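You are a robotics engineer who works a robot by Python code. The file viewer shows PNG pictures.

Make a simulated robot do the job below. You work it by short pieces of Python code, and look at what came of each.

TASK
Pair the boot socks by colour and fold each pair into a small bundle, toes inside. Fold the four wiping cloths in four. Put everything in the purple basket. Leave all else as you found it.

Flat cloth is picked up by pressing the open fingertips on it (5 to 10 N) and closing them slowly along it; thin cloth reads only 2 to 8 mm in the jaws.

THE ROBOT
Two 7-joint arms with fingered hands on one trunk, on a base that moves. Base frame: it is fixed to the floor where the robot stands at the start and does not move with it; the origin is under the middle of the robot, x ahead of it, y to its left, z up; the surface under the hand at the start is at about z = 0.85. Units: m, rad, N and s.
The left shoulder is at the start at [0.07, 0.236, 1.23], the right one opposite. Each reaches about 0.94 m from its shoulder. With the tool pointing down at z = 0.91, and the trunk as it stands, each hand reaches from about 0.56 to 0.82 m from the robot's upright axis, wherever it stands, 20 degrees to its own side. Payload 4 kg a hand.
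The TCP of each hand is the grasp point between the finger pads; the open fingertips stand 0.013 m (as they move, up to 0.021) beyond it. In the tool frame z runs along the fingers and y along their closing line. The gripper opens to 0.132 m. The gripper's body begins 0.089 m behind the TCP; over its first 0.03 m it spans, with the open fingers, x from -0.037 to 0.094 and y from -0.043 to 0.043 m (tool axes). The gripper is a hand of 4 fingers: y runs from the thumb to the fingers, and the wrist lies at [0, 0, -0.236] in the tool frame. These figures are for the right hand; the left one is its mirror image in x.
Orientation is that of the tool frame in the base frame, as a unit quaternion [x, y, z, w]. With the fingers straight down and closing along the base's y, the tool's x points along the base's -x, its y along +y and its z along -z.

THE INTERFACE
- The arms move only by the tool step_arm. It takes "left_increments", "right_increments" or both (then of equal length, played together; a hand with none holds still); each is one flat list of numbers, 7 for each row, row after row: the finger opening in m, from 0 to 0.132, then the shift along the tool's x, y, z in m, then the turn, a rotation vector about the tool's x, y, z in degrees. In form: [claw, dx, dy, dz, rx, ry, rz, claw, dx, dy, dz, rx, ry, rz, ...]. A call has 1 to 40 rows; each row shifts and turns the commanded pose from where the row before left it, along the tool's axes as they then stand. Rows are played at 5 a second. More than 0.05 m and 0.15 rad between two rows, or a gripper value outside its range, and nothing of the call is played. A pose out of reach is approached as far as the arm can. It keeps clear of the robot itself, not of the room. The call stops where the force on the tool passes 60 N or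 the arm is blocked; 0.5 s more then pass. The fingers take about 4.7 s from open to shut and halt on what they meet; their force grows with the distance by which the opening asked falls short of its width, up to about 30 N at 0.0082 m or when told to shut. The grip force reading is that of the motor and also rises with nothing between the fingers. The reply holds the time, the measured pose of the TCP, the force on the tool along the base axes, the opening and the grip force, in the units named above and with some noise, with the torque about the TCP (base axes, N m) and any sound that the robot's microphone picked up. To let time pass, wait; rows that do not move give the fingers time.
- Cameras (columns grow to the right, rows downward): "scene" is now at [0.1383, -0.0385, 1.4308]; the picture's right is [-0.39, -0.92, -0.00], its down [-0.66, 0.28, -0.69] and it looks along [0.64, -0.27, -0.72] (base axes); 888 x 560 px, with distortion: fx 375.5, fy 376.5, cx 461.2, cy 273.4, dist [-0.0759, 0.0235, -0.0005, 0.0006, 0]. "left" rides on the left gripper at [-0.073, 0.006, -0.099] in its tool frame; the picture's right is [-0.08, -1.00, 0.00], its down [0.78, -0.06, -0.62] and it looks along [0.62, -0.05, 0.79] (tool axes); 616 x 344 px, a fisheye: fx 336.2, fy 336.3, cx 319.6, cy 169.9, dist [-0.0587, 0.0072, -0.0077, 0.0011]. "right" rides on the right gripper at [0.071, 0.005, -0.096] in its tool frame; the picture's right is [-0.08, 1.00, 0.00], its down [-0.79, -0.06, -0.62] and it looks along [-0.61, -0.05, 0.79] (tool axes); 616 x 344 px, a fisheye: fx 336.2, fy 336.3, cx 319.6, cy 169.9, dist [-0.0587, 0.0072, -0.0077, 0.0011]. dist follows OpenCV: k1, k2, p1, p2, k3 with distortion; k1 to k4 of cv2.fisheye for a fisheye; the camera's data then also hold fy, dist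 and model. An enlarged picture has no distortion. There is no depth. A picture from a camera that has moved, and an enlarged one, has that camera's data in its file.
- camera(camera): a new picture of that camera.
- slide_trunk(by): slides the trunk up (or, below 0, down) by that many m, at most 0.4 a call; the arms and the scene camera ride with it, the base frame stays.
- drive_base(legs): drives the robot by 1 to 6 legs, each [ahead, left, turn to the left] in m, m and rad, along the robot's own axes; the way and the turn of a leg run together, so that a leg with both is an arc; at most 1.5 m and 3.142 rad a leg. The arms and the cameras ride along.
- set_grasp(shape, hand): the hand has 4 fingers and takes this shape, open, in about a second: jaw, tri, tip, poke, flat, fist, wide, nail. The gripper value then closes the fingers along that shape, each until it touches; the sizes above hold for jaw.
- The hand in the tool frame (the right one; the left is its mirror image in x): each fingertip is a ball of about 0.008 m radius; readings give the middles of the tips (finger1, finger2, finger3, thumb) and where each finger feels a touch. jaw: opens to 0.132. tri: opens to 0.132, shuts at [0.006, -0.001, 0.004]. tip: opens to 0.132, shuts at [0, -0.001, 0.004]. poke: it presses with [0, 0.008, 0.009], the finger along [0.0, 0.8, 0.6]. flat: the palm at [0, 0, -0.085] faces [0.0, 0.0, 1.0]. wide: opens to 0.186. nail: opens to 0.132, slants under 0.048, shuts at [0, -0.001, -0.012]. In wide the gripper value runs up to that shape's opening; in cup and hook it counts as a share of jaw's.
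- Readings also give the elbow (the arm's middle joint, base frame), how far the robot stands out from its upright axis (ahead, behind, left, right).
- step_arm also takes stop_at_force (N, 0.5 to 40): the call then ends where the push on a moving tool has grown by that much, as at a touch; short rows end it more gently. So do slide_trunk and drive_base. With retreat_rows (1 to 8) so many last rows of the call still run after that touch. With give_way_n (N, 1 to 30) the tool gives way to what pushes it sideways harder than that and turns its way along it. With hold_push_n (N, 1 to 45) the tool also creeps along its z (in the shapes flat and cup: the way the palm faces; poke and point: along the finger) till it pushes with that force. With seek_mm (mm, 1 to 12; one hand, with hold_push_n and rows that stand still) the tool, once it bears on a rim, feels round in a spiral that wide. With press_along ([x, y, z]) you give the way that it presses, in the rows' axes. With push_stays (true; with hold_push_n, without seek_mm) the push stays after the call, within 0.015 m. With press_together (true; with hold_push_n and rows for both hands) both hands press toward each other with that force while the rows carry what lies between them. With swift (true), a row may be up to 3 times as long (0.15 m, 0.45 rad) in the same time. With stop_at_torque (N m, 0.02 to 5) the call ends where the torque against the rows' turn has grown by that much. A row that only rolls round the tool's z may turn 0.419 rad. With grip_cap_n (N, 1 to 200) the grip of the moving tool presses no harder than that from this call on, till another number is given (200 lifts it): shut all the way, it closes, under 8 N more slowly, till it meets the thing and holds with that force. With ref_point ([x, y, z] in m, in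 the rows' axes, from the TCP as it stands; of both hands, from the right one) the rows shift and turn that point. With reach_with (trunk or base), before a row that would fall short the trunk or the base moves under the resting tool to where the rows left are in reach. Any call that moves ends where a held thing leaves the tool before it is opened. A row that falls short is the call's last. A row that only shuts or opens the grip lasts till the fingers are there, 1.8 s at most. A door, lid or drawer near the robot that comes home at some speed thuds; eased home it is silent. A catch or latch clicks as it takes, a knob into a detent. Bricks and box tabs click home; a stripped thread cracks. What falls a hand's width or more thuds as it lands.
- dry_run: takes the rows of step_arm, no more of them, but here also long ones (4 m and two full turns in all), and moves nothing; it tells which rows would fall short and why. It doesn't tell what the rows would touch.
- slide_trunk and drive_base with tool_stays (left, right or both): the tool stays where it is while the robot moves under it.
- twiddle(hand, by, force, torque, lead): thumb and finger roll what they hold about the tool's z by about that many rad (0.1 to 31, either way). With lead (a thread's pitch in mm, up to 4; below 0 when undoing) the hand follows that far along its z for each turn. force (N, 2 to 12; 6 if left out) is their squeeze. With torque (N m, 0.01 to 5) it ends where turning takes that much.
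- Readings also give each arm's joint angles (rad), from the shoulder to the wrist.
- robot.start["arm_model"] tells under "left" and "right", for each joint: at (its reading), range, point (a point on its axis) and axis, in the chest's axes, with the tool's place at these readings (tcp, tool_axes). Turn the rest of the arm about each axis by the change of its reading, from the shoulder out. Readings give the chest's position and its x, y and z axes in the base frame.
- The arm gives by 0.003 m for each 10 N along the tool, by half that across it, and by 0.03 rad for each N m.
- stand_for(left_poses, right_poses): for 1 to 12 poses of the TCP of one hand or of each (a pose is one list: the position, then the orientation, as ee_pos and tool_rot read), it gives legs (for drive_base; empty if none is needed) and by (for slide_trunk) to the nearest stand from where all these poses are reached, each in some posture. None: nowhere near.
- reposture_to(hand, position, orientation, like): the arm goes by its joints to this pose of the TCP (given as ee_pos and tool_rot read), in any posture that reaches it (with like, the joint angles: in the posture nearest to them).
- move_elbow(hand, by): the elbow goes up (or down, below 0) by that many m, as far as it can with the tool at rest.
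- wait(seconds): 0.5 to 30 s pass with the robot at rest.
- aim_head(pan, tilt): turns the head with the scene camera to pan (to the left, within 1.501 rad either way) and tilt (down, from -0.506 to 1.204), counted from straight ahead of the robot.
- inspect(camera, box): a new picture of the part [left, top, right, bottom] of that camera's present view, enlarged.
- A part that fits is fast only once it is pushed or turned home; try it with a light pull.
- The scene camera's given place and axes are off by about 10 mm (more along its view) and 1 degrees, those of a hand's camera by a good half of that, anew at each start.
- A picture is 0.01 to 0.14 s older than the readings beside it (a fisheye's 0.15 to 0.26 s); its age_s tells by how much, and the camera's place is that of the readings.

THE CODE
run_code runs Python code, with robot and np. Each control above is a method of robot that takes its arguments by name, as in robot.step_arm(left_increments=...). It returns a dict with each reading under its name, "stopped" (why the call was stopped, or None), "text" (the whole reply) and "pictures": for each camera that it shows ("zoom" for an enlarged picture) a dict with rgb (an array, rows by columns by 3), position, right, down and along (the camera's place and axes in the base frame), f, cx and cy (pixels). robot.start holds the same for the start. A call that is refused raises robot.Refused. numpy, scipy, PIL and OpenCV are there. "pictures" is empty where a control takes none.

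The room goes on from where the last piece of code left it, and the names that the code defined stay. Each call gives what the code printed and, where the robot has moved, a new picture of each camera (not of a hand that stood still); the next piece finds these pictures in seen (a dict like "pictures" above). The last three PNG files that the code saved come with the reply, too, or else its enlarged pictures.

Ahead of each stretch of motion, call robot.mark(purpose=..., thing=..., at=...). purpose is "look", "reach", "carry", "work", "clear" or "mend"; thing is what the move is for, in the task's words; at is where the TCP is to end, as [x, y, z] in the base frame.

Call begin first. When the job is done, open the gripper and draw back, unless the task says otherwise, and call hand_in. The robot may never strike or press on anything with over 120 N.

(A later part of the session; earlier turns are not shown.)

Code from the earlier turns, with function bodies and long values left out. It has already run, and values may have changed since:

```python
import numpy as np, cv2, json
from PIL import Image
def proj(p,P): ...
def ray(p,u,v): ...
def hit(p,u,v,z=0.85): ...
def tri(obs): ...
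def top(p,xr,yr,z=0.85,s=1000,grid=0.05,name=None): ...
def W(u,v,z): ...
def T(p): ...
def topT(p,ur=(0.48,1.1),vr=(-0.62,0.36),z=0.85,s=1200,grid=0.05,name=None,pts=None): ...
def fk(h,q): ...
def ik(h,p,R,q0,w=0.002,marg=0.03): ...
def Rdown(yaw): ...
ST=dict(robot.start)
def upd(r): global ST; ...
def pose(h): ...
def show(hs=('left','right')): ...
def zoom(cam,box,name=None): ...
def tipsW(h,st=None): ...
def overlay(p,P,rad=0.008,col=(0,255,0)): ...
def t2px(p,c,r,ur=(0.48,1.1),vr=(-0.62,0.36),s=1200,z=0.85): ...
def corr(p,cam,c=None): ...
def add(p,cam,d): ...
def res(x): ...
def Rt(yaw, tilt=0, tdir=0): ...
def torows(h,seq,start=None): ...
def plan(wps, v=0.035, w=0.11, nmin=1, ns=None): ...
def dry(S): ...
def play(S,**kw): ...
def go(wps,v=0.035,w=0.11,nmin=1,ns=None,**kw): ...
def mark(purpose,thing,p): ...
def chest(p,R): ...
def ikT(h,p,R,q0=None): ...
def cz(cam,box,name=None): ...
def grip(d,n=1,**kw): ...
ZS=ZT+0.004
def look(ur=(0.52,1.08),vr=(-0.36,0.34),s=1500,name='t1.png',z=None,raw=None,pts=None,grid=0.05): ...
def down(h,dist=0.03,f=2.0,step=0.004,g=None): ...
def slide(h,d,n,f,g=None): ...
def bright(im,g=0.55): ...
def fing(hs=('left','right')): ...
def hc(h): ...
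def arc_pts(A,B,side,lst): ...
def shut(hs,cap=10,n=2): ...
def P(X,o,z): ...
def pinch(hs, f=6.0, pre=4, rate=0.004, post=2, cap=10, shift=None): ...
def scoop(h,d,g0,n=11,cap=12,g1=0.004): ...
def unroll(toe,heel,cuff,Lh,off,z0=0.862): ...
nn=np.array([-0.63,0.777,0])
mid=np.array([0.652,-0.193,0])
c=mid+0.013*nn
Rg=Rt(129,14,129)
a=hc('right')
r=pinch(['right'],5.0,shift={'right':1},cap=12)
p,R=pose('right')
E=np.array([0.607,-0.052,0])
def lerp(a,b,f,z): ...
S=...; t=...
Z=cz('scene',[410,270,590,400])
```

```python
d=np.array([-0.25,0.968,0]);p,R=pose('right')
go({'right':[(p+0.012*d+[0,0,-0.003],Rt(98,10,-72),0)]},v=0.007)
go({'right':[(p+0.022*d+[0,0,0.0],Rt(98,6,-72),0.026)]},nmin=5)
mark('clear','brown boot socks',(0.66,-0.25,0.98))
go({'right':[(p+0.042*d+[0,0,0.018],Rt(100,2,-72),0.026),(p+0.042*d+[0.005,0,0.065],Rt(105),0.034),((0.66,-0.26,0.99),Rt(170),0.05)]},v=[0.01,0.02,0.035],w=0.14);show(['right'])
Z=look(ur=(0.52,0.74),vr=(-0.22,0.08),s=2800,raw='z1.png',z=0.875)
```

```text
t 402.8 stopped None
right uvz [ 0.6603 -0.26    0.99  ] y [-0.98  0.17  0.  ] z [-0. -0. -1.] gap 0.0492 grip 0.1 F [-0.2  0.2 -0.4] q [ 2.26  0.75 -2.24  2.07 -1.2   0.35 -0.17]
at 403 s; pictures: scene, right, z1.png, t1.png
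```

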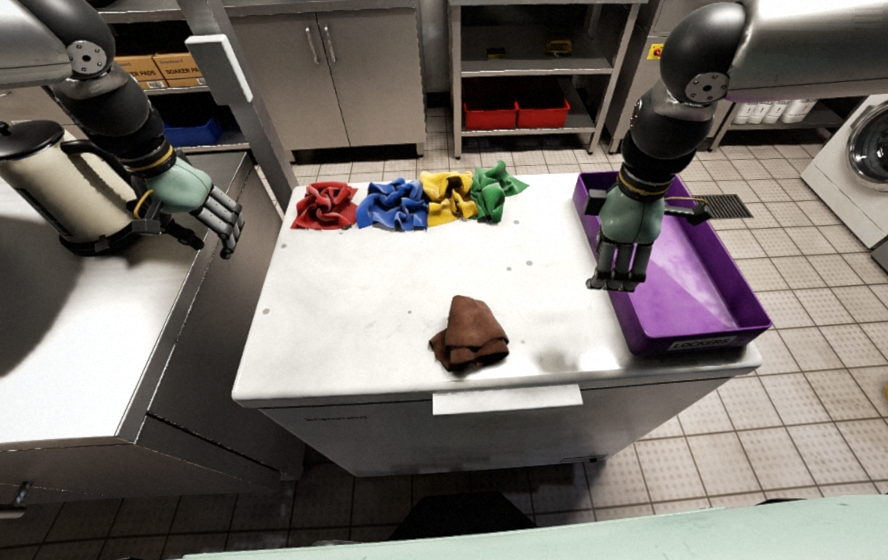

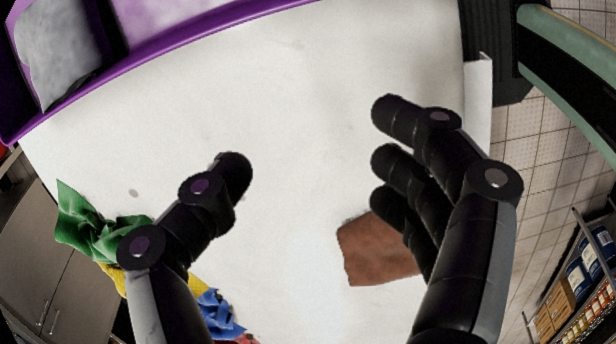

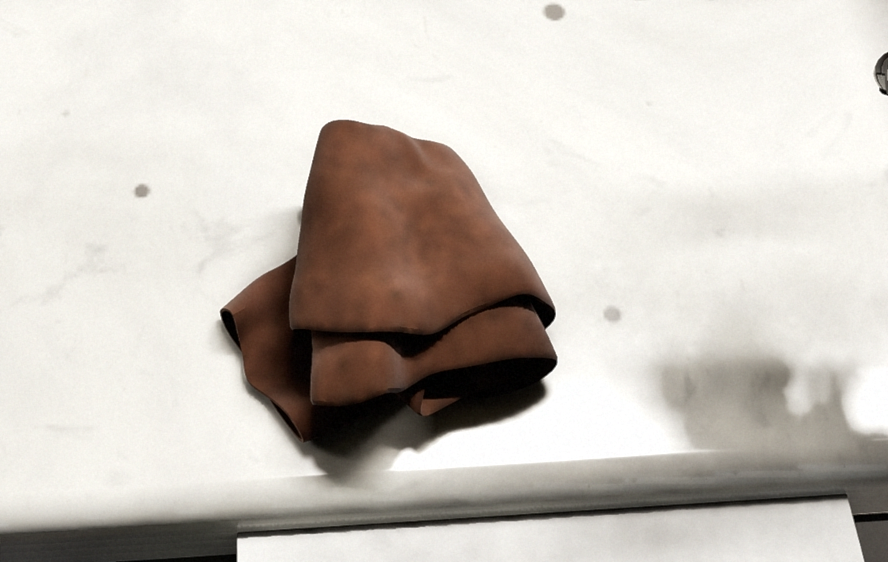

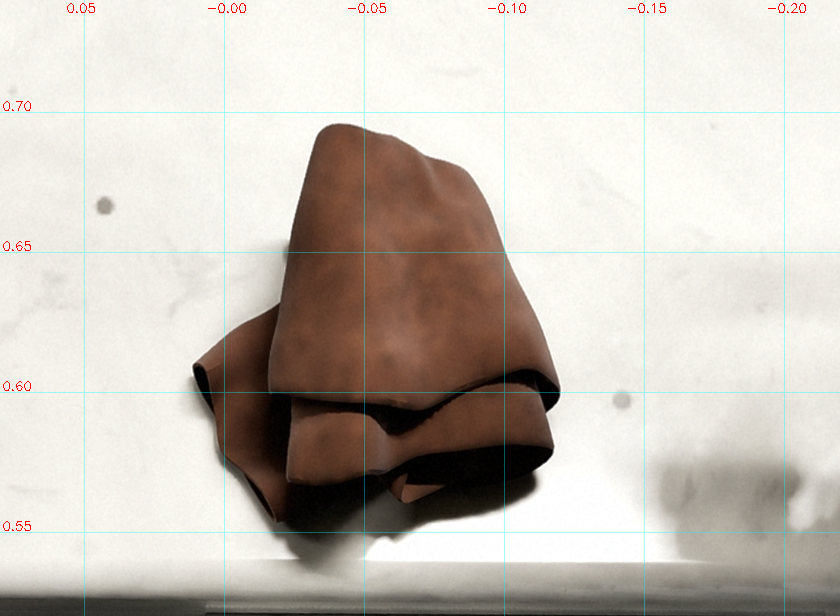

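```python
nn=np.array([-0.3,0.954,0]);mid=np.array([0.620,-0.106,0])
c=mid+0.017*nn
Rg=Rt(287,26,107)
mark('reach','brown boot socks',c+[0,0,0.884])
S=plan({'right':[((0.65,-0.19,0.975),Rt(230,10,107),0.058),(c-0.012*nn+[0,0,0.935],Rg,0.058),(c+[0,0,0.8855],Rg,0.058)]},v=[0.035,0.025,0.01],w=0.14)
t=dry(S);print(t)
if 'every row' in t:
    play(S);show(['right']);print([T(x).round(3) for x in tipsW('right')])
    a=hc('right');Image.fromarray(cv2.resize(bright(a['rgb'],0.6),None,fx=1.4,fy=1.4)).save('z1.png')
```

```text
every row is in reach
right fingertips at the last pose, as now bent (base frame): [[0.569, -0.324, 0.867], [0.546, -0.323, 0.867], [0.523, -0.322, 0.866], [0.549, -0.263, 0.897]]
t 407.5 stopped None
right uvz [ 0.6149 -0.0904  0.8856] y [ 0.26 -0.86 -0.44] z [-0.13  0.42 -0.9 ] gap 0.057 grip 0.0 F [ 0.1 -0.4 -0.3] q [ 1.87  0.68 -2.18  2.06 -0.7   0.24 -2.06]
[array([ 0.646, -0.113,  0.865]), array([ 0.624, -0.12 ,  0.865]), array([ 0.602, -0.127,  0.865]), array([ 0.604, -0.056,  0.899])]
at 408 s; pictures: scene, right, z1.png
```

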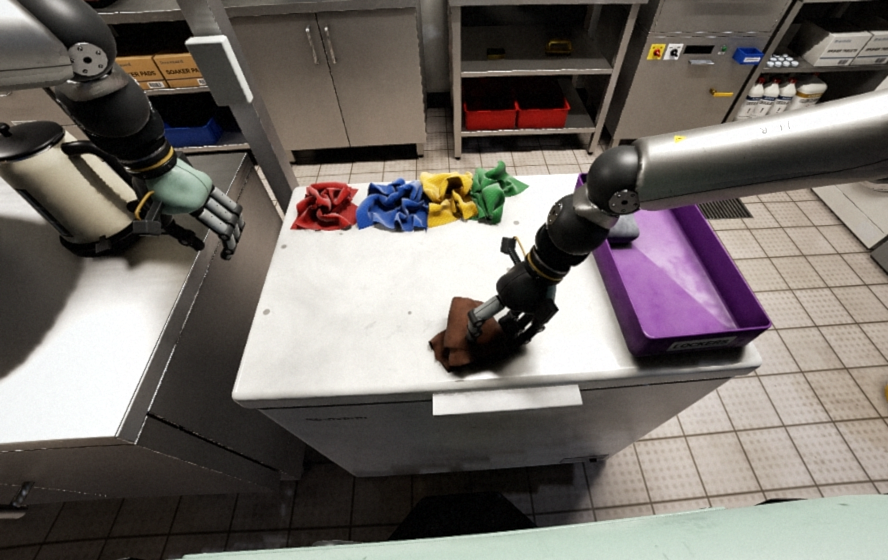

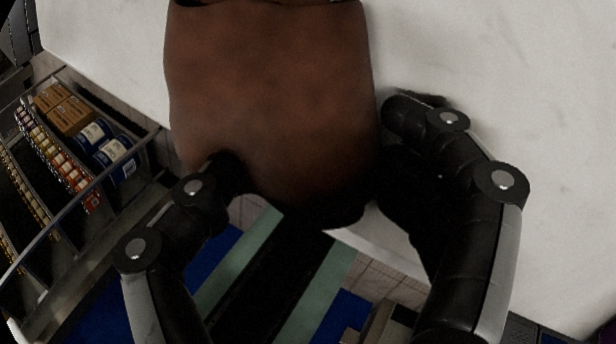

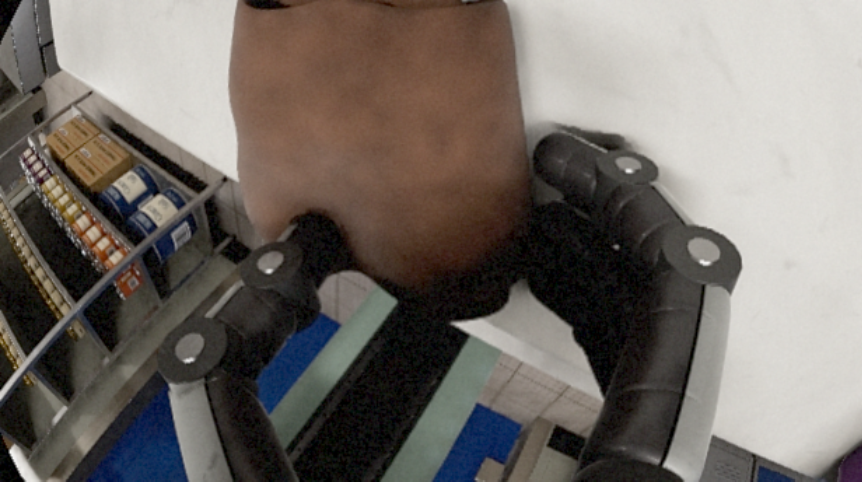

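```python
p,R=pose('right')
go({'right':[(p+[0.005,0.0015,0.006],None,0.058),(p+[0.011,0.003,0.0],None,0.058)]},nmin=3)
r=scoop('right',0.018*nn+[0,0,-0.010],0.058,n=12,cap=14);show(['right']);fing(['right'])
mark('carry','brown boot socks',(0.84,-0.47,0.885))
p,R=pose('right')
S=plan({'right':[(p+[0,0,0.02],None,0),(p+[0.01,-0.01,0.13],Rt(280,34,100),0),((0.74,-0.25,1.05),Rt(230,34,50),0),((0.89,-0.455,1.04),Rt(182,33,2),0),((0.915,-0.470,0.985),Rt(180,32,0),0)]},v=[0.008,0.02,0.03,0.03,0.018])
t=dry(S);print(t)
if 'every row' in t: play(S);show(['right']);fing(['right'])
a=hc('right');Image.fromarray(cv2.resize(bright(a['rgb'],0.6),None,fx=1.4,fy=1.4)).save('z1.png')
Z=cz('scene',[570,120,740,270]);Image.fromarray(bright(Z['rgb'],0.7)).save('z2.png')
```

```text
t 412.4 stopped None
right uvz [ 0.6215 -0.0699  0.8779] y [ 0.27 -0.86 -0.44] z [-0.13  0.42 -0.9 ] gap 0.0171 grip 13.6 F [ 0.9 -2.2  6.4] q [ 1.83  0.62 -2.15  2.02 -0.69  0.23 -2.05]
right tips [[23.3, 13.8, 3.9], [-0.4, 17.4, 4.4], [-23.0, 13.9, 4.0], [0.0, -14.5, 2.2]] gap 0.0171 grip 13.6
every row is in reach
right fingertips at the last pose, as now bent (base frame): [[0.68, -0.773, 0.974], [0.686, -0.751, 0.972], [0.696, -0.73, 0.974], [0.709, -0.759, 0.991]]
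t 419.2 stopped None
right uvz [ 0.9135 -0.4694  0.9847] y [-0.85  0.   -0.53] z [ 0.53 -0.   -0.85] gap 0.0132 grip 14.1 F [ 0.1 -0.1 -0.6] q [ 1.94  0.97 -2.11  1.38 -0.87  0.01 -1.12]
right tips [[22.9, 12.0, 4.2], [0.3, 16.4, 5.6], [-22.7, 12.4, 3.4], [-1.0, -12.4, 1.7]] gap 0.0132 grip 14.1
at 421 s; pictures: scene, right, z1.png, z2.png
```

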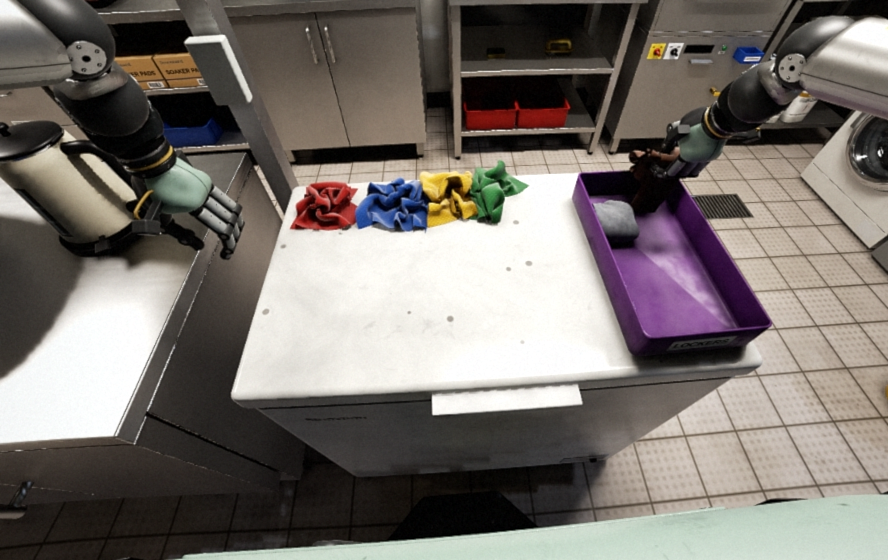

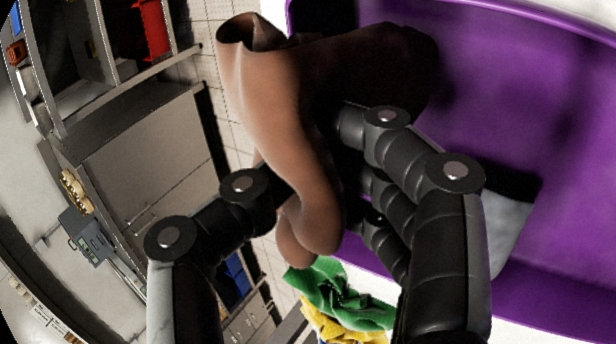

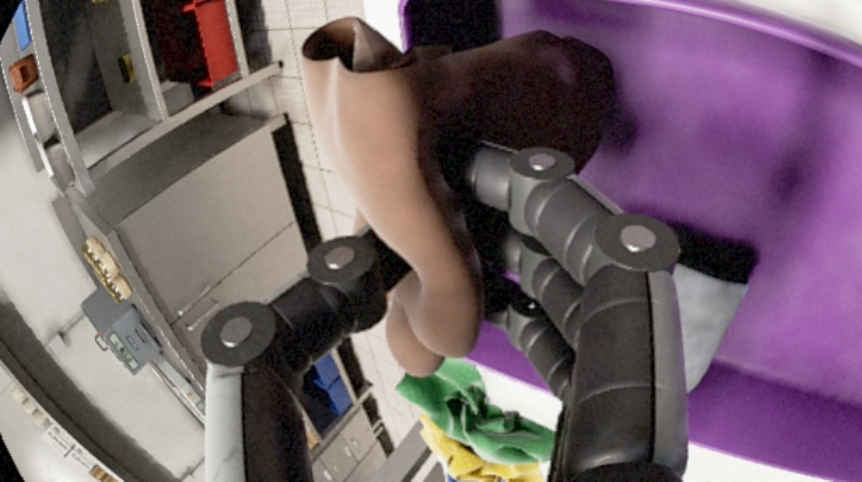

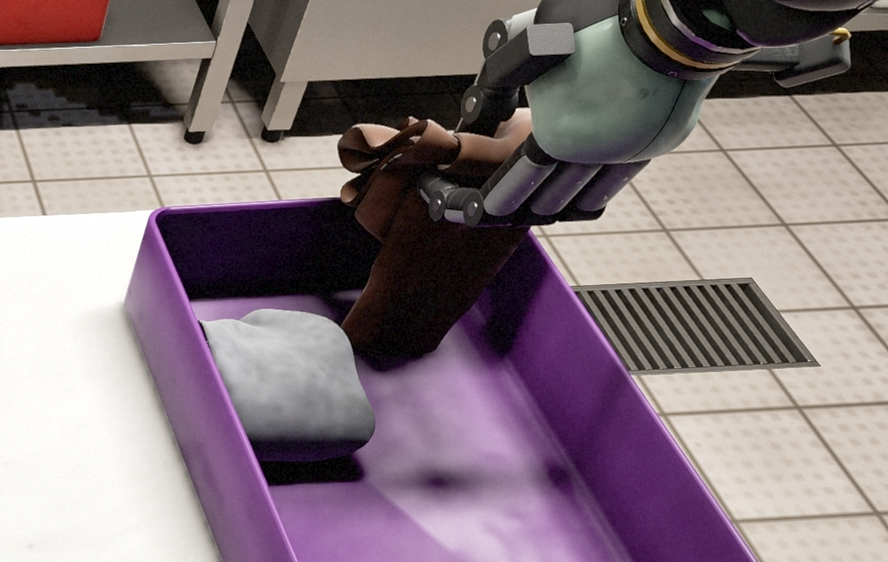

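```python
go({'right':[((0.905,-0.467,0.973),None,0),((0.86,-0.466,0.947),None,0),((0.818,-0.466,0.908),Rt(180,29,0),0),((0.812,-0.466,0.889),Rt(180,27,0),0),((0.826,-0.466,0.887),None,0)]},v=[0.008,0.013,0.013,0.007,0.006]);show(['right'])
a=hc('right');Image.fromarray(cv2.resize(bright(a['rgb'],0.6),None,fx=1.4,fy=1.4)).save('z1.png')
mark('clear','brown boot socks',(0.80,-0.16,1.0))
go({'right':[((0.818,-0.466,0.899),None,0.046)]},nmin=8)
go({'right':[((0.795,-0.466,0.908),None,0.046),((0.77,-0.455,0.99),Rt(180,18,0),0.046),((0.82,-0.2,1.0),Rt(160,10,0),0.036)]},v=[0.012,0.025,0.035]);show(['right'])
Z=cz('scene',[575,160,715,270]);Image.fromarray(bright(Z['rgb'],0.7)).save('z2.png')
```

```text
t 426.1 stopped None
right uvz [ 0.8264 -0.4665  0.8881] y [-0.89  0.   -0.46] z [ 0.46 -0.   -0.89] gap 0.0132 grip 14.1 F [-1.1  0.   3.1] q [ 1.82  1.15 -2.1   1.62 -0.83 -0.14 -1.11]
t 432.5 stopped None
right uvz [ 0.818  -0.1971  0.9997] y [-0.93  0.34 -0.17] z [ 0.17 -0.01 -0.98] gap 0.0351 grip 0.1 F [ 0.1  0.5 -0.2] q [ 2.    0.49 -2.01  1.55 -1.26  0.22 -0.18]
at 433 s; pictures: scene, right, z1.png, z2.png
```

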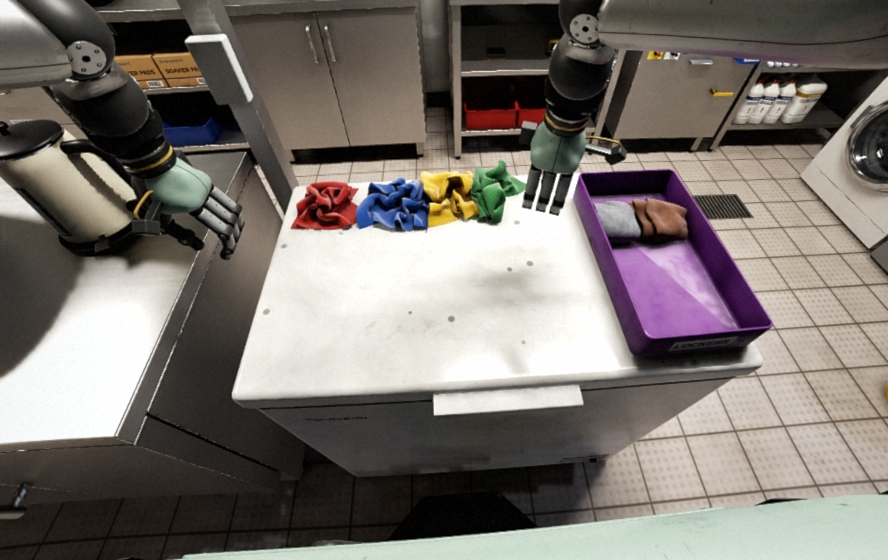

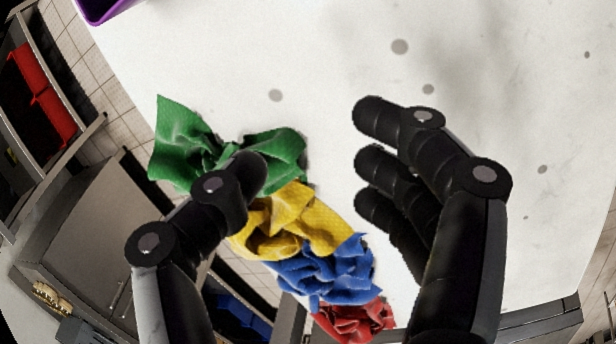

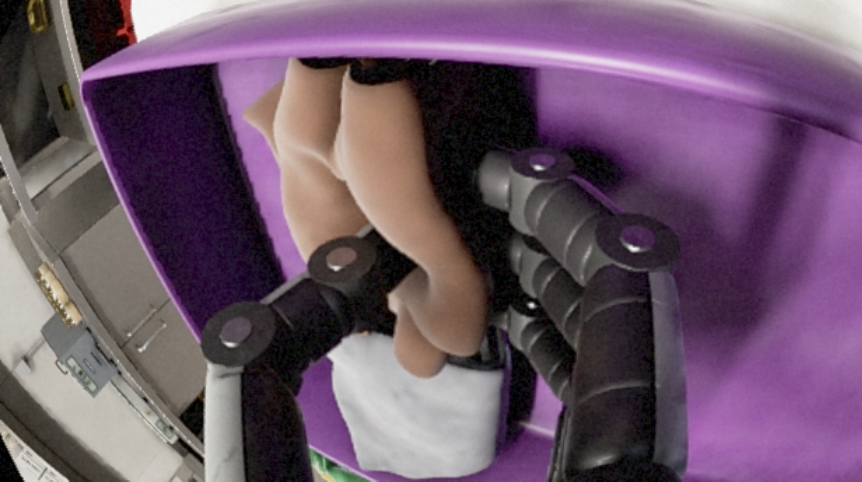

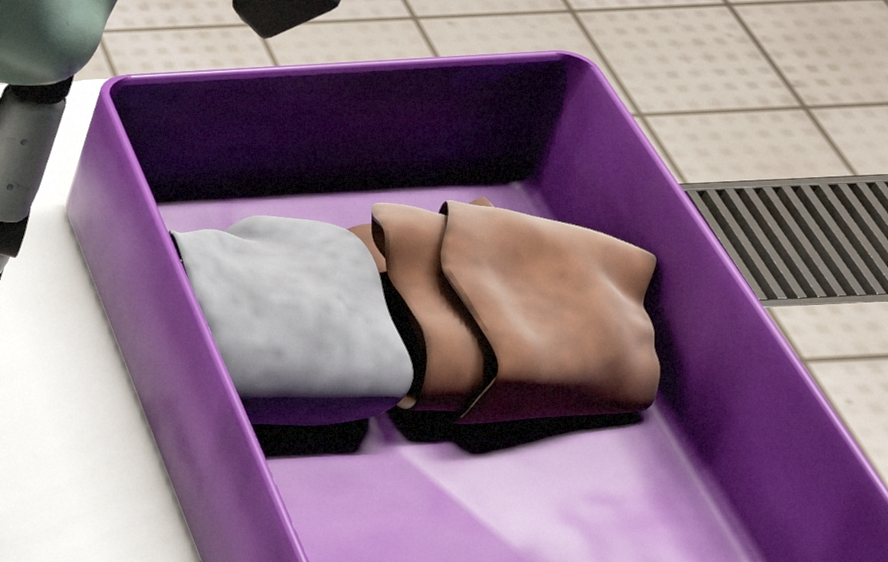

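```python
ZG=cz('scene',[415,150,545,235]);Image.fromarray(bright(ZG['rgb'],0.75)).save('z1.png')
ZRB=cz('scene',[283,160,440,245]);Image.fromarray(bright(ZRB['rgb'],0.75)).save('z2.png')
Zr=cz('right',[135,85,400,344]);Image.fromarray(bright(Zr['rgb'],0.75)).save('z3.png')
```

```text
at 433 s; pictures: z1.png, z2.png, z3.png
```

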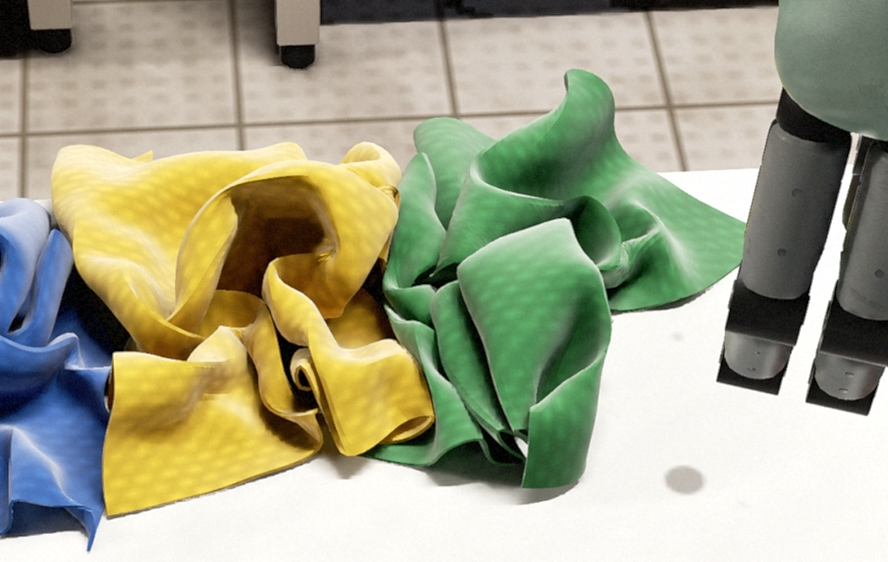

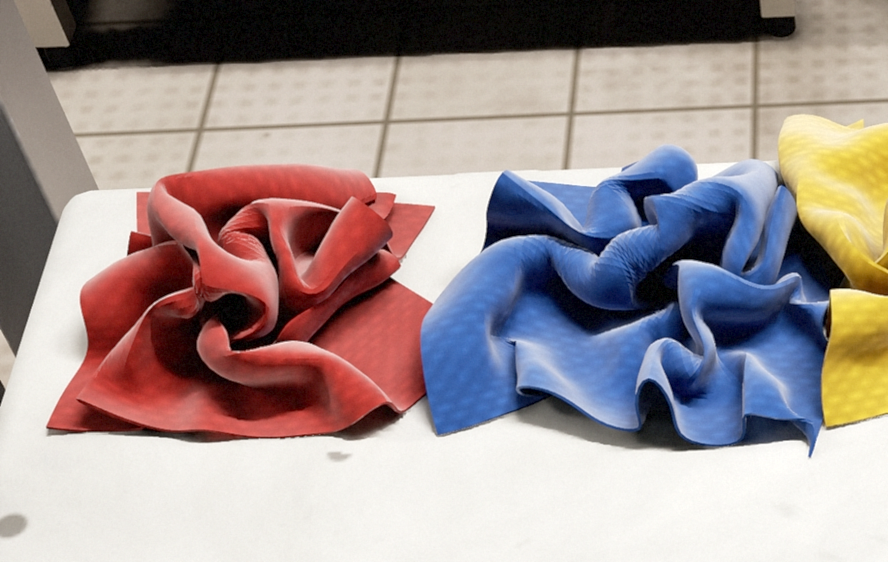

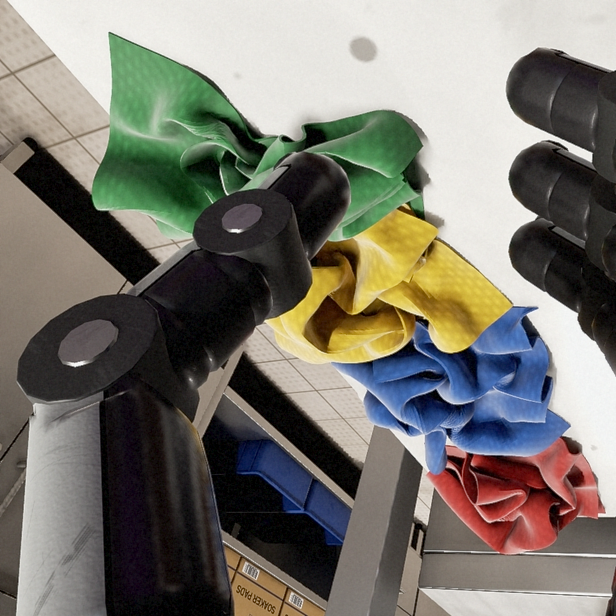

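```python
mark('reach','blue wiping cloth',(0.905,0.137,0.87))
r=upd(robot.drive_base(legs=[[0.032,0.0,0.0]]));x,y,hd=ST['robot x, y, heading'];print(T([x,y,0]).round(3),hd,r['stopped'])
Z=look(ur=(0.82,1.08),vr=(-0.12,0.34),s=2600,grid=0.025)
```

```text
[ 0.217 -0.027  0.   ] -0.347 None
at 434 s; pictures: scene, right, left, t1.png
```

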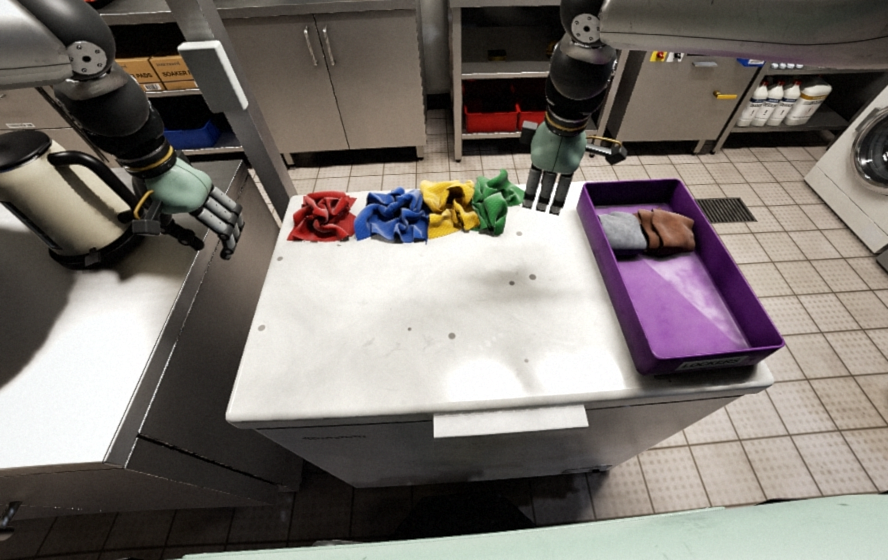

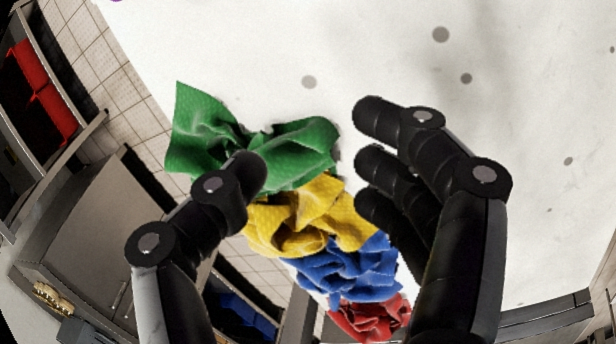

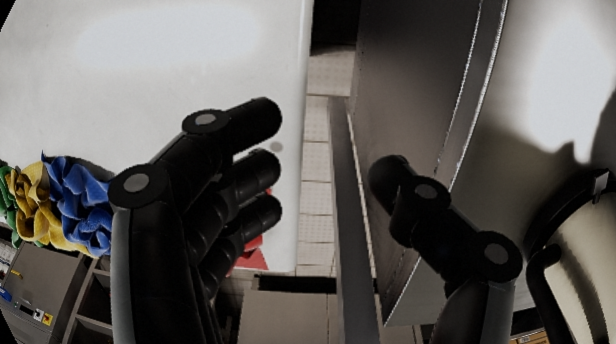

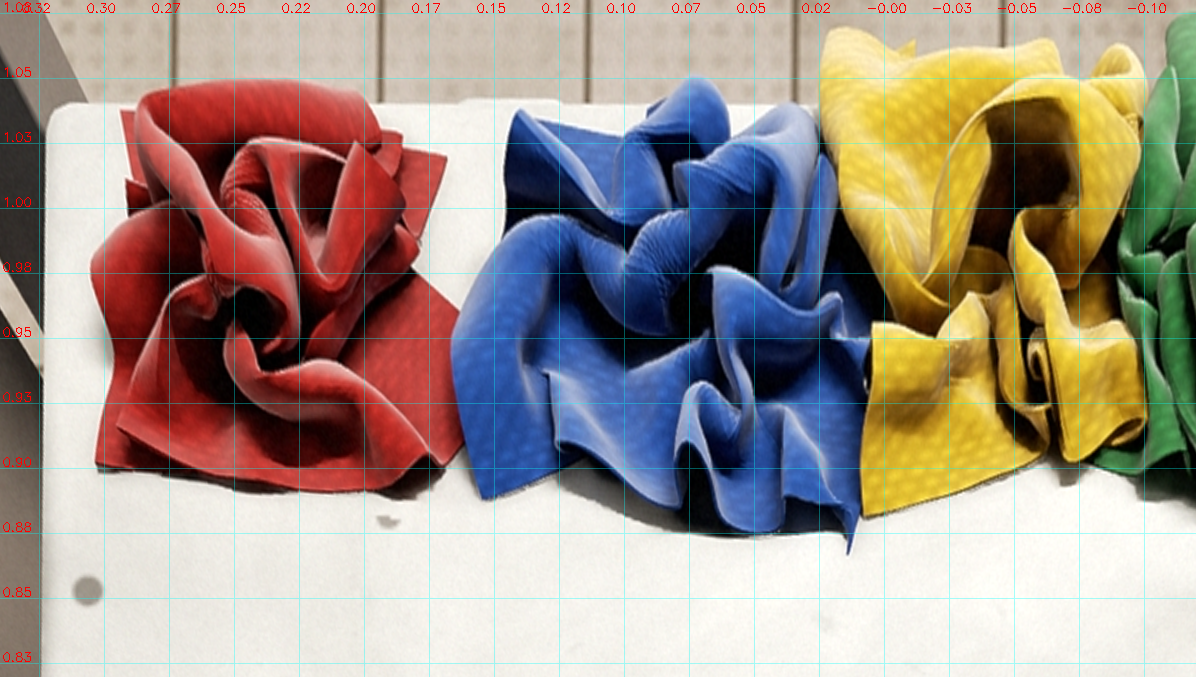

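```python
c=np.array([0.912,-0.008,0.871])
mark('reach','yellow wiping cloth',c)
S=plan({'left':[((0.86,0.12,0.98),Rt(215),0.028),(c+[-0.006,0,0.05],Rt(180,2,0),0.028),(c,None,0.028)],
        'right':[((0.80,-0.25,1.0),Rt(175),0.028),((0.76,-0.28,1.0),Rt(180),0.028),(None,None,0.028)]},v=[0.035,0.028,0.012],w=0.14)
t=dry(S);print(t)
if 'every row' in t:
    play(S);show(['left'])
    a=hc('left');Image.fromarray(cv2.resize(bright(a['rgb'],0.7),None,fx=1.4,fy=1.4)).save('z1.png')
    topT(a,(0.84,1.0),(-0.1,0.08),ZS-0.002,3500,name='t1.png',pts=[T(x) for x in tipsW('left')],grid=0.025)
```

```text
every row is in reach
left fingertips at the last pose, as now bent (base frame): [[0.838, -0.29, 0.866], [0.83, -0.311, 0.865], [0.822, -0.333, 0.866], [0.878, -0.329, 0.869]]
right fingertips at the last pose, as now bent (base frame): [[0.584, -0.537, 0.995], [0.592, -0.515, 0.995], [0.6, -0.494, 0.995], [0.643, -0.534, 0.996]]
t 438.6 stopped None
left uvz [ 0.9115 -0.007   0.8722] y [-1.   -0.   -0.03] z [ 0.03  0.   -1.  ] gap 0.0276 grip 0.0 F [-0.1 -0.3  0.2] q [ 1.69 -0.25 -2.44  0.62 -1.01  0.74 -0.53]
at 439 s; pictures: scene, right, left, z1.png, t1.png
```

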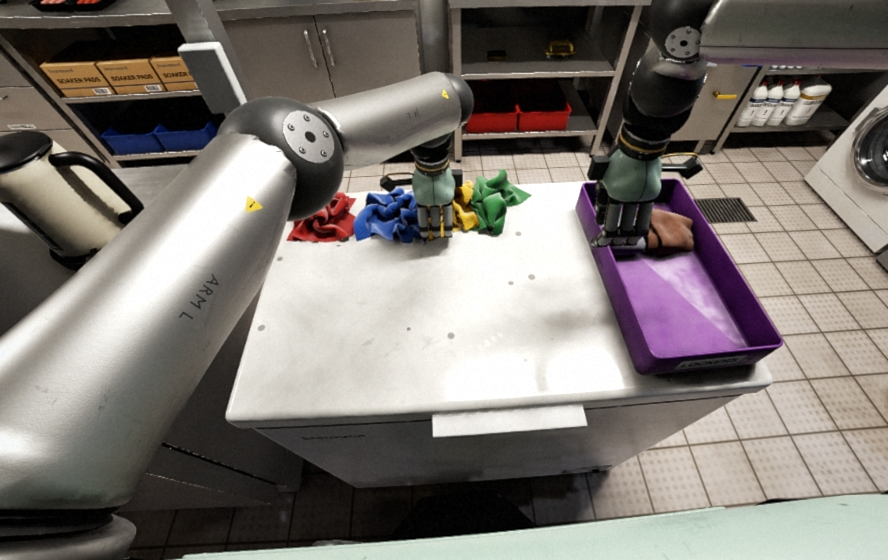

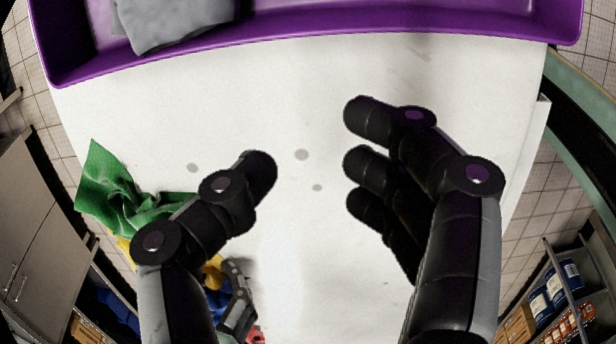

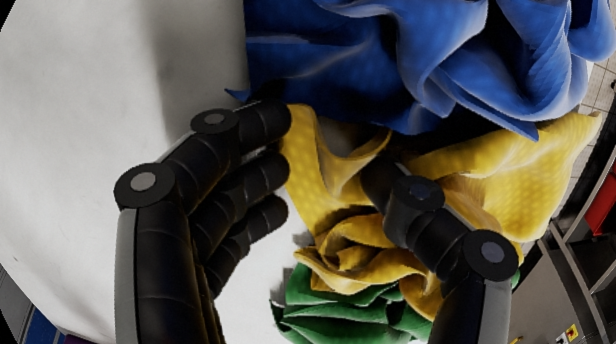

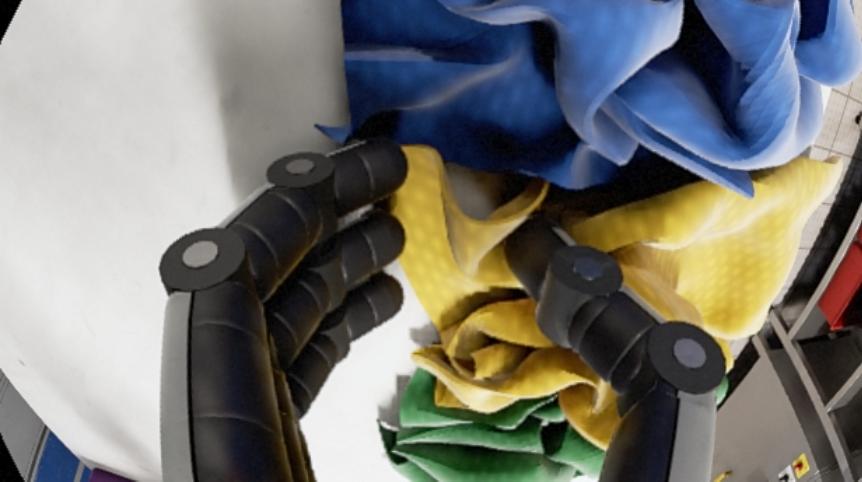

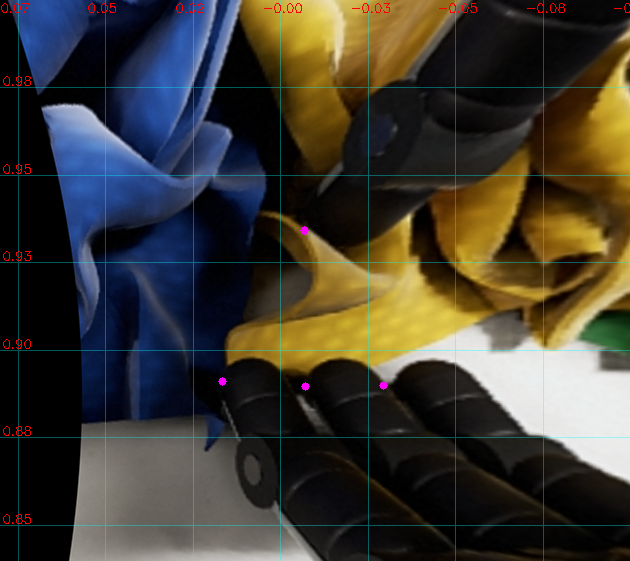

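```python
r=pinch(['left'],5.0,shift={'left':1},cap=9);show(['left']);fing(['left'])
p,R=pose('left')
mark('carry','yellow wiping cloth',(0.68,0.10,0.93))
if not r['stopped']:
    go({'left':[(p+[-0.004,0,0.018],None,0),((0.84,0.0,0.96),Rt(178,5,0),0),((0.74,0.06,0.98),Rt(172,8,0),0),((0.66,0.13,0.94),Rt(168,10,-15),0)]},v=[0.008,0.018,0.022,0.02]);show(['left']);fing(['left'])
Z=look(ur=(0.6,1.08),vr=(-0.25,0.34),s=1800,raw='z1.png')
```

```text
t 441.7 stopped None
left uvz [ 0.8996 -0.0075  0.8652] y [-1.    0.   -0.04] z [ 0.04  0.   -1.  ] gap 0.0099 grip 9.0 F [ 0.3 -0.1  4.4] q [ 1.7  -0.2  -2.37  0.73 -1.03  0.65 -0.51]
left tips [[-22.8, 8.0, 3.7], [0.4, 10.1, 4.2], [23.7, 10.3, 5.2], [-0.5, -9.2, 1.0]] gap 0.0099 grip 9.0
t 446.5 stopped None
left uvz [0.6594 0.1303 0.9366] y [-0.96  0.2  -0.18] z [ 0.17 -0.05 -0.98] gap 0.006 grip 9.2 F [-0.3 -0.1  0.3] q [ 2.03  0.65 -2.06  2.29 -1.14 -0.03 -0.22]
left tips [[-22.9, 5.5, 3.0], [-0.3, 9.6, 4.8], [23.7, 6.7, 3.0], [0.5, -7.0, 1.0]] gap 0.006 grip 9.2
at 447 s; pictures: scene, left, z1.png, t1.png
```

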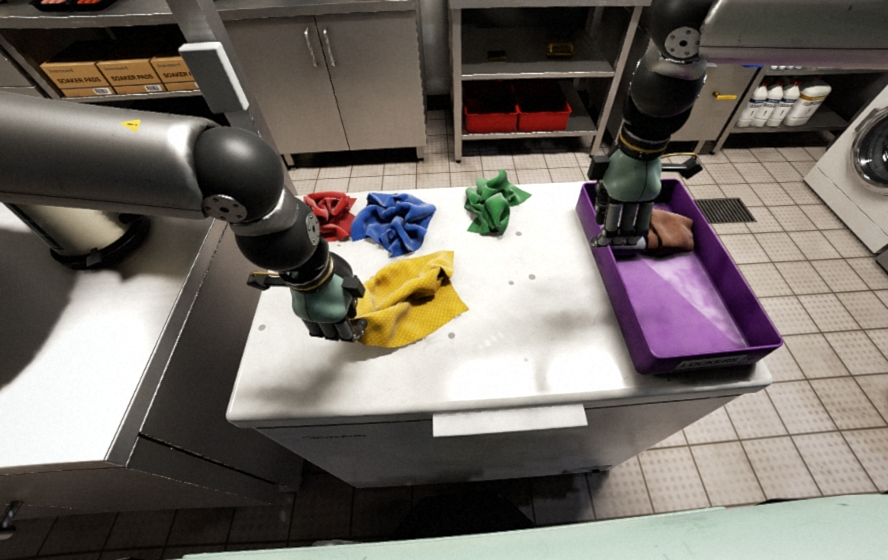

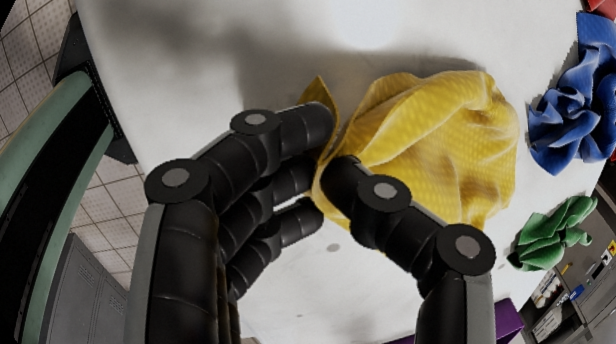

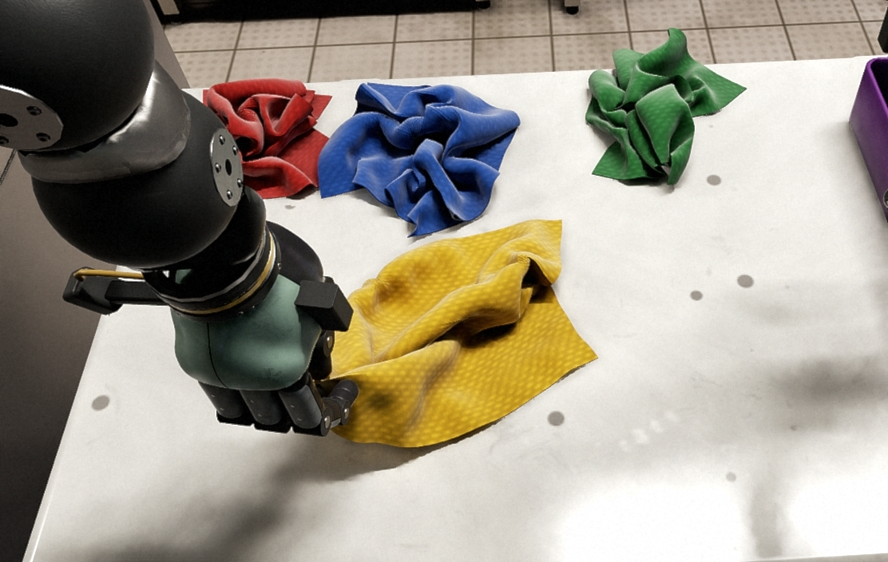

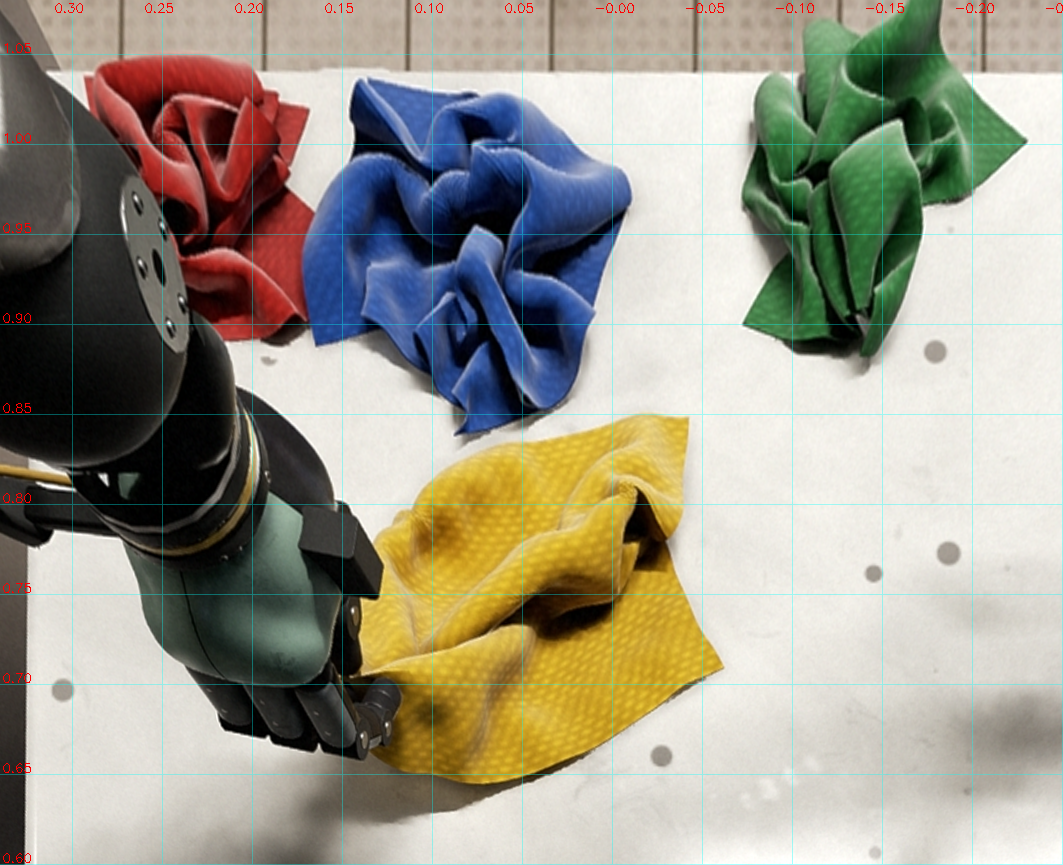

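```python
def az(a): return np.array([np.cos(np.radians(a)),np.sin(np.radians(a)),0])
def corner_pose(C,a_in,a_along,g=0.028,side=0.016,onto=0.005):
    # a_in: azimuth of the edge along which the fingers close (into the cloth); a_along: azimuth of the held edge
    return np.r_[C,0]+side*az(a_along)+(onto+g/2+0.008)*az(a_in)
c=corner_pose((0.709,-0.062),26,122)+[0,0,0.870];print(c)
mark('reach','yellow wiping cloth',c)
go({'right':[(c+[0,-0.03,0.06],Rt(204),0.028),(c+[0,0,0.02],Rt(206),0.028),(c,None,0.028)]},v=[0.035,0.02,0.009])
r=pinch(['right'],6.0,shift={'right':1},cap=9);show();fing()
a=hc('right');Image.fromarray(cv2.resize(bright(a['rgb'],0.7),None,fx=1.4,fy=1.4)).save('z1.png')
```

```text
[ 0.72478873 -0.03659521  0.87      ]
t 453.4 stopped None
left uvz [0.6596 0.1306 0.9368] y [-0.96  0.2  -0.18] z [ 0.17 -0.05 -0.98] gap 0.006 grip 8.7 F [-0.2 -0.1  0.1] q [ 2.03  0.65 -2.06  2.28 -1.14 -0.03 -0.22]
right uvz [ 0.714  -0.0416  0.8643] y [-0.9  -0.44  0.  ] z [-0.  0. -1.] gap 0.0111 grip 8.2 F [0.6 0.3 5.9] q [ 1.83  0.17 -2.09  1.71 -1.07  0.19 -0.48]
left tips [[-22.9, 5.5, 3.0], [-0.3, 9.6, 4.8], [23.7, 6.7, 3.0], [0.5, -7.0, 1.0]] gap 0.006 grip 8.7
right tips [[22.9, 9.6, 2.9], [0.1, 11.3, 4.3], [-23.2, 9.2, 3.2], [-0.3, -7.1, 0.7]] gap 0.0111 grip 8.2
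at 453 s; pictures: scene, right, z1.png
```

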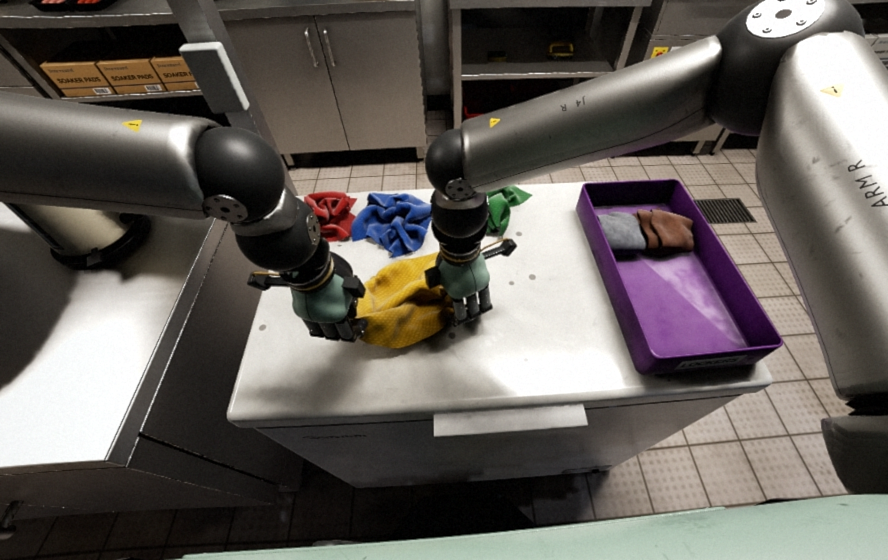

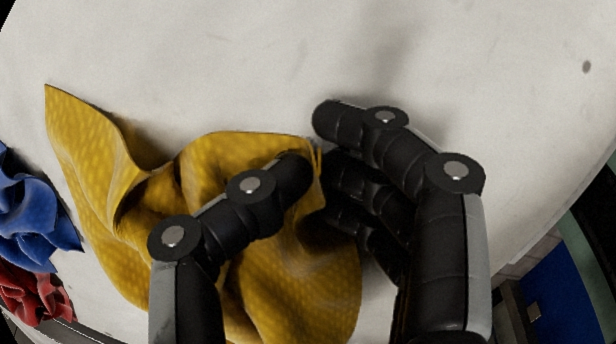

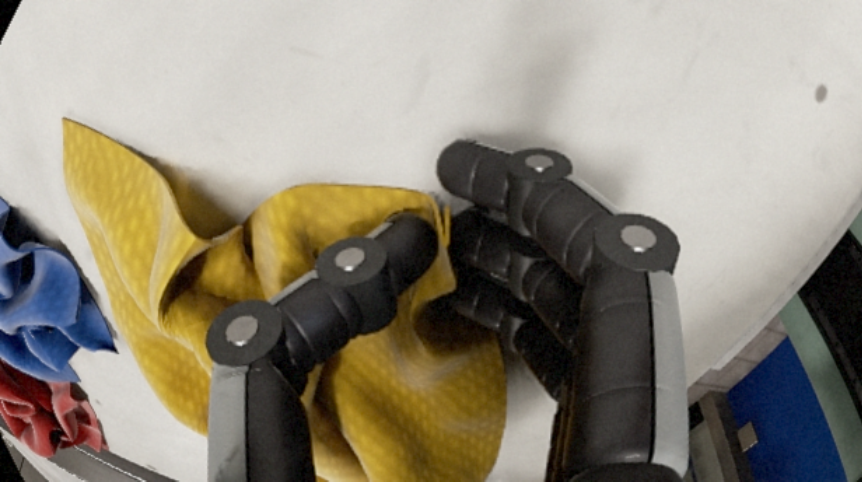

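```python
mark('work','yellow wiping cloth',(0.66,-0.12,1.125))
pL,_=pose('left');pR,_=pose('right')
S=plan({'left':[(pL+[0.002,0,0.01],None,0),((0.675,0.11,1.03),Rt(176,10,0),0),((0.67,0.09,1.125),Rt(180,12,0),0)],
        'right':[(pR+[0,-0.002,0.018],None,0),((0.69,-0.09,1.02),Rt(190,8,0),0),((0.67,-0.12,1.125),Rt(180,12,0),0)]},v=[0.008,0.025,0.022])
t=dry(S);print(t)
if 'every row' in t: play(S);show();fing()
Z=cz('scene',[270,90,620,380],'z1.png')
```

```text
every row is in reach
left fingertips at the last pose, as now bent (base frame): [[0.662, -0.123, 1.121], [0.651, -0.144, 1.118], [0.647, -0.167, 1.121], [0.666, -0.149, 1.125]]
right fingertips at the last pose, as now bent (base frame): [[0.571, -0.361, 1.117], [0.578, -0.339, 1.116], [0.588, -0.318, 1.117], [0.595, -0.345, 1.123]]
t 457.3 stopped None
left uvz [0.6696 0.088  1.1252] y [-0.98  0.   -0.2 ] z [ 0.2  -0.   -0.98] gap 0.006 grip 8.4 F [-0.2 -0.1  0. ] q [ 2.47  0.5  -1.93  2.15 -1.23  0.49  0.04]
right uvz [ 0.6691 -0.1198  1.1215] y [-0.98 -0.   -0.21] z [ 0.21 -0.   -0.98] gap 0.0036 grip 9.1 F [ 0.2  0.2 -0.3] q [ 2.46  0.48 -1.93  2.16 -1.22  0.49  0.09]
left tips [[-22.9, 5.5, 3.0], [-0.3, 9.6, 4.8], [23.7, 6.7, 3.0], [0.5, -7.0, 1.0]] gap 0.006 grip 8.4
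right tips [[23.0, 5.7, 4.2], [0.4, 11.2, 5.1], [-23.1, 5.1, 3.2], [-0.7, -7.2, 2.5]] gap 0.0036 grip 9.1
at 458 s; pictures: scene, right, left, z1.png
```

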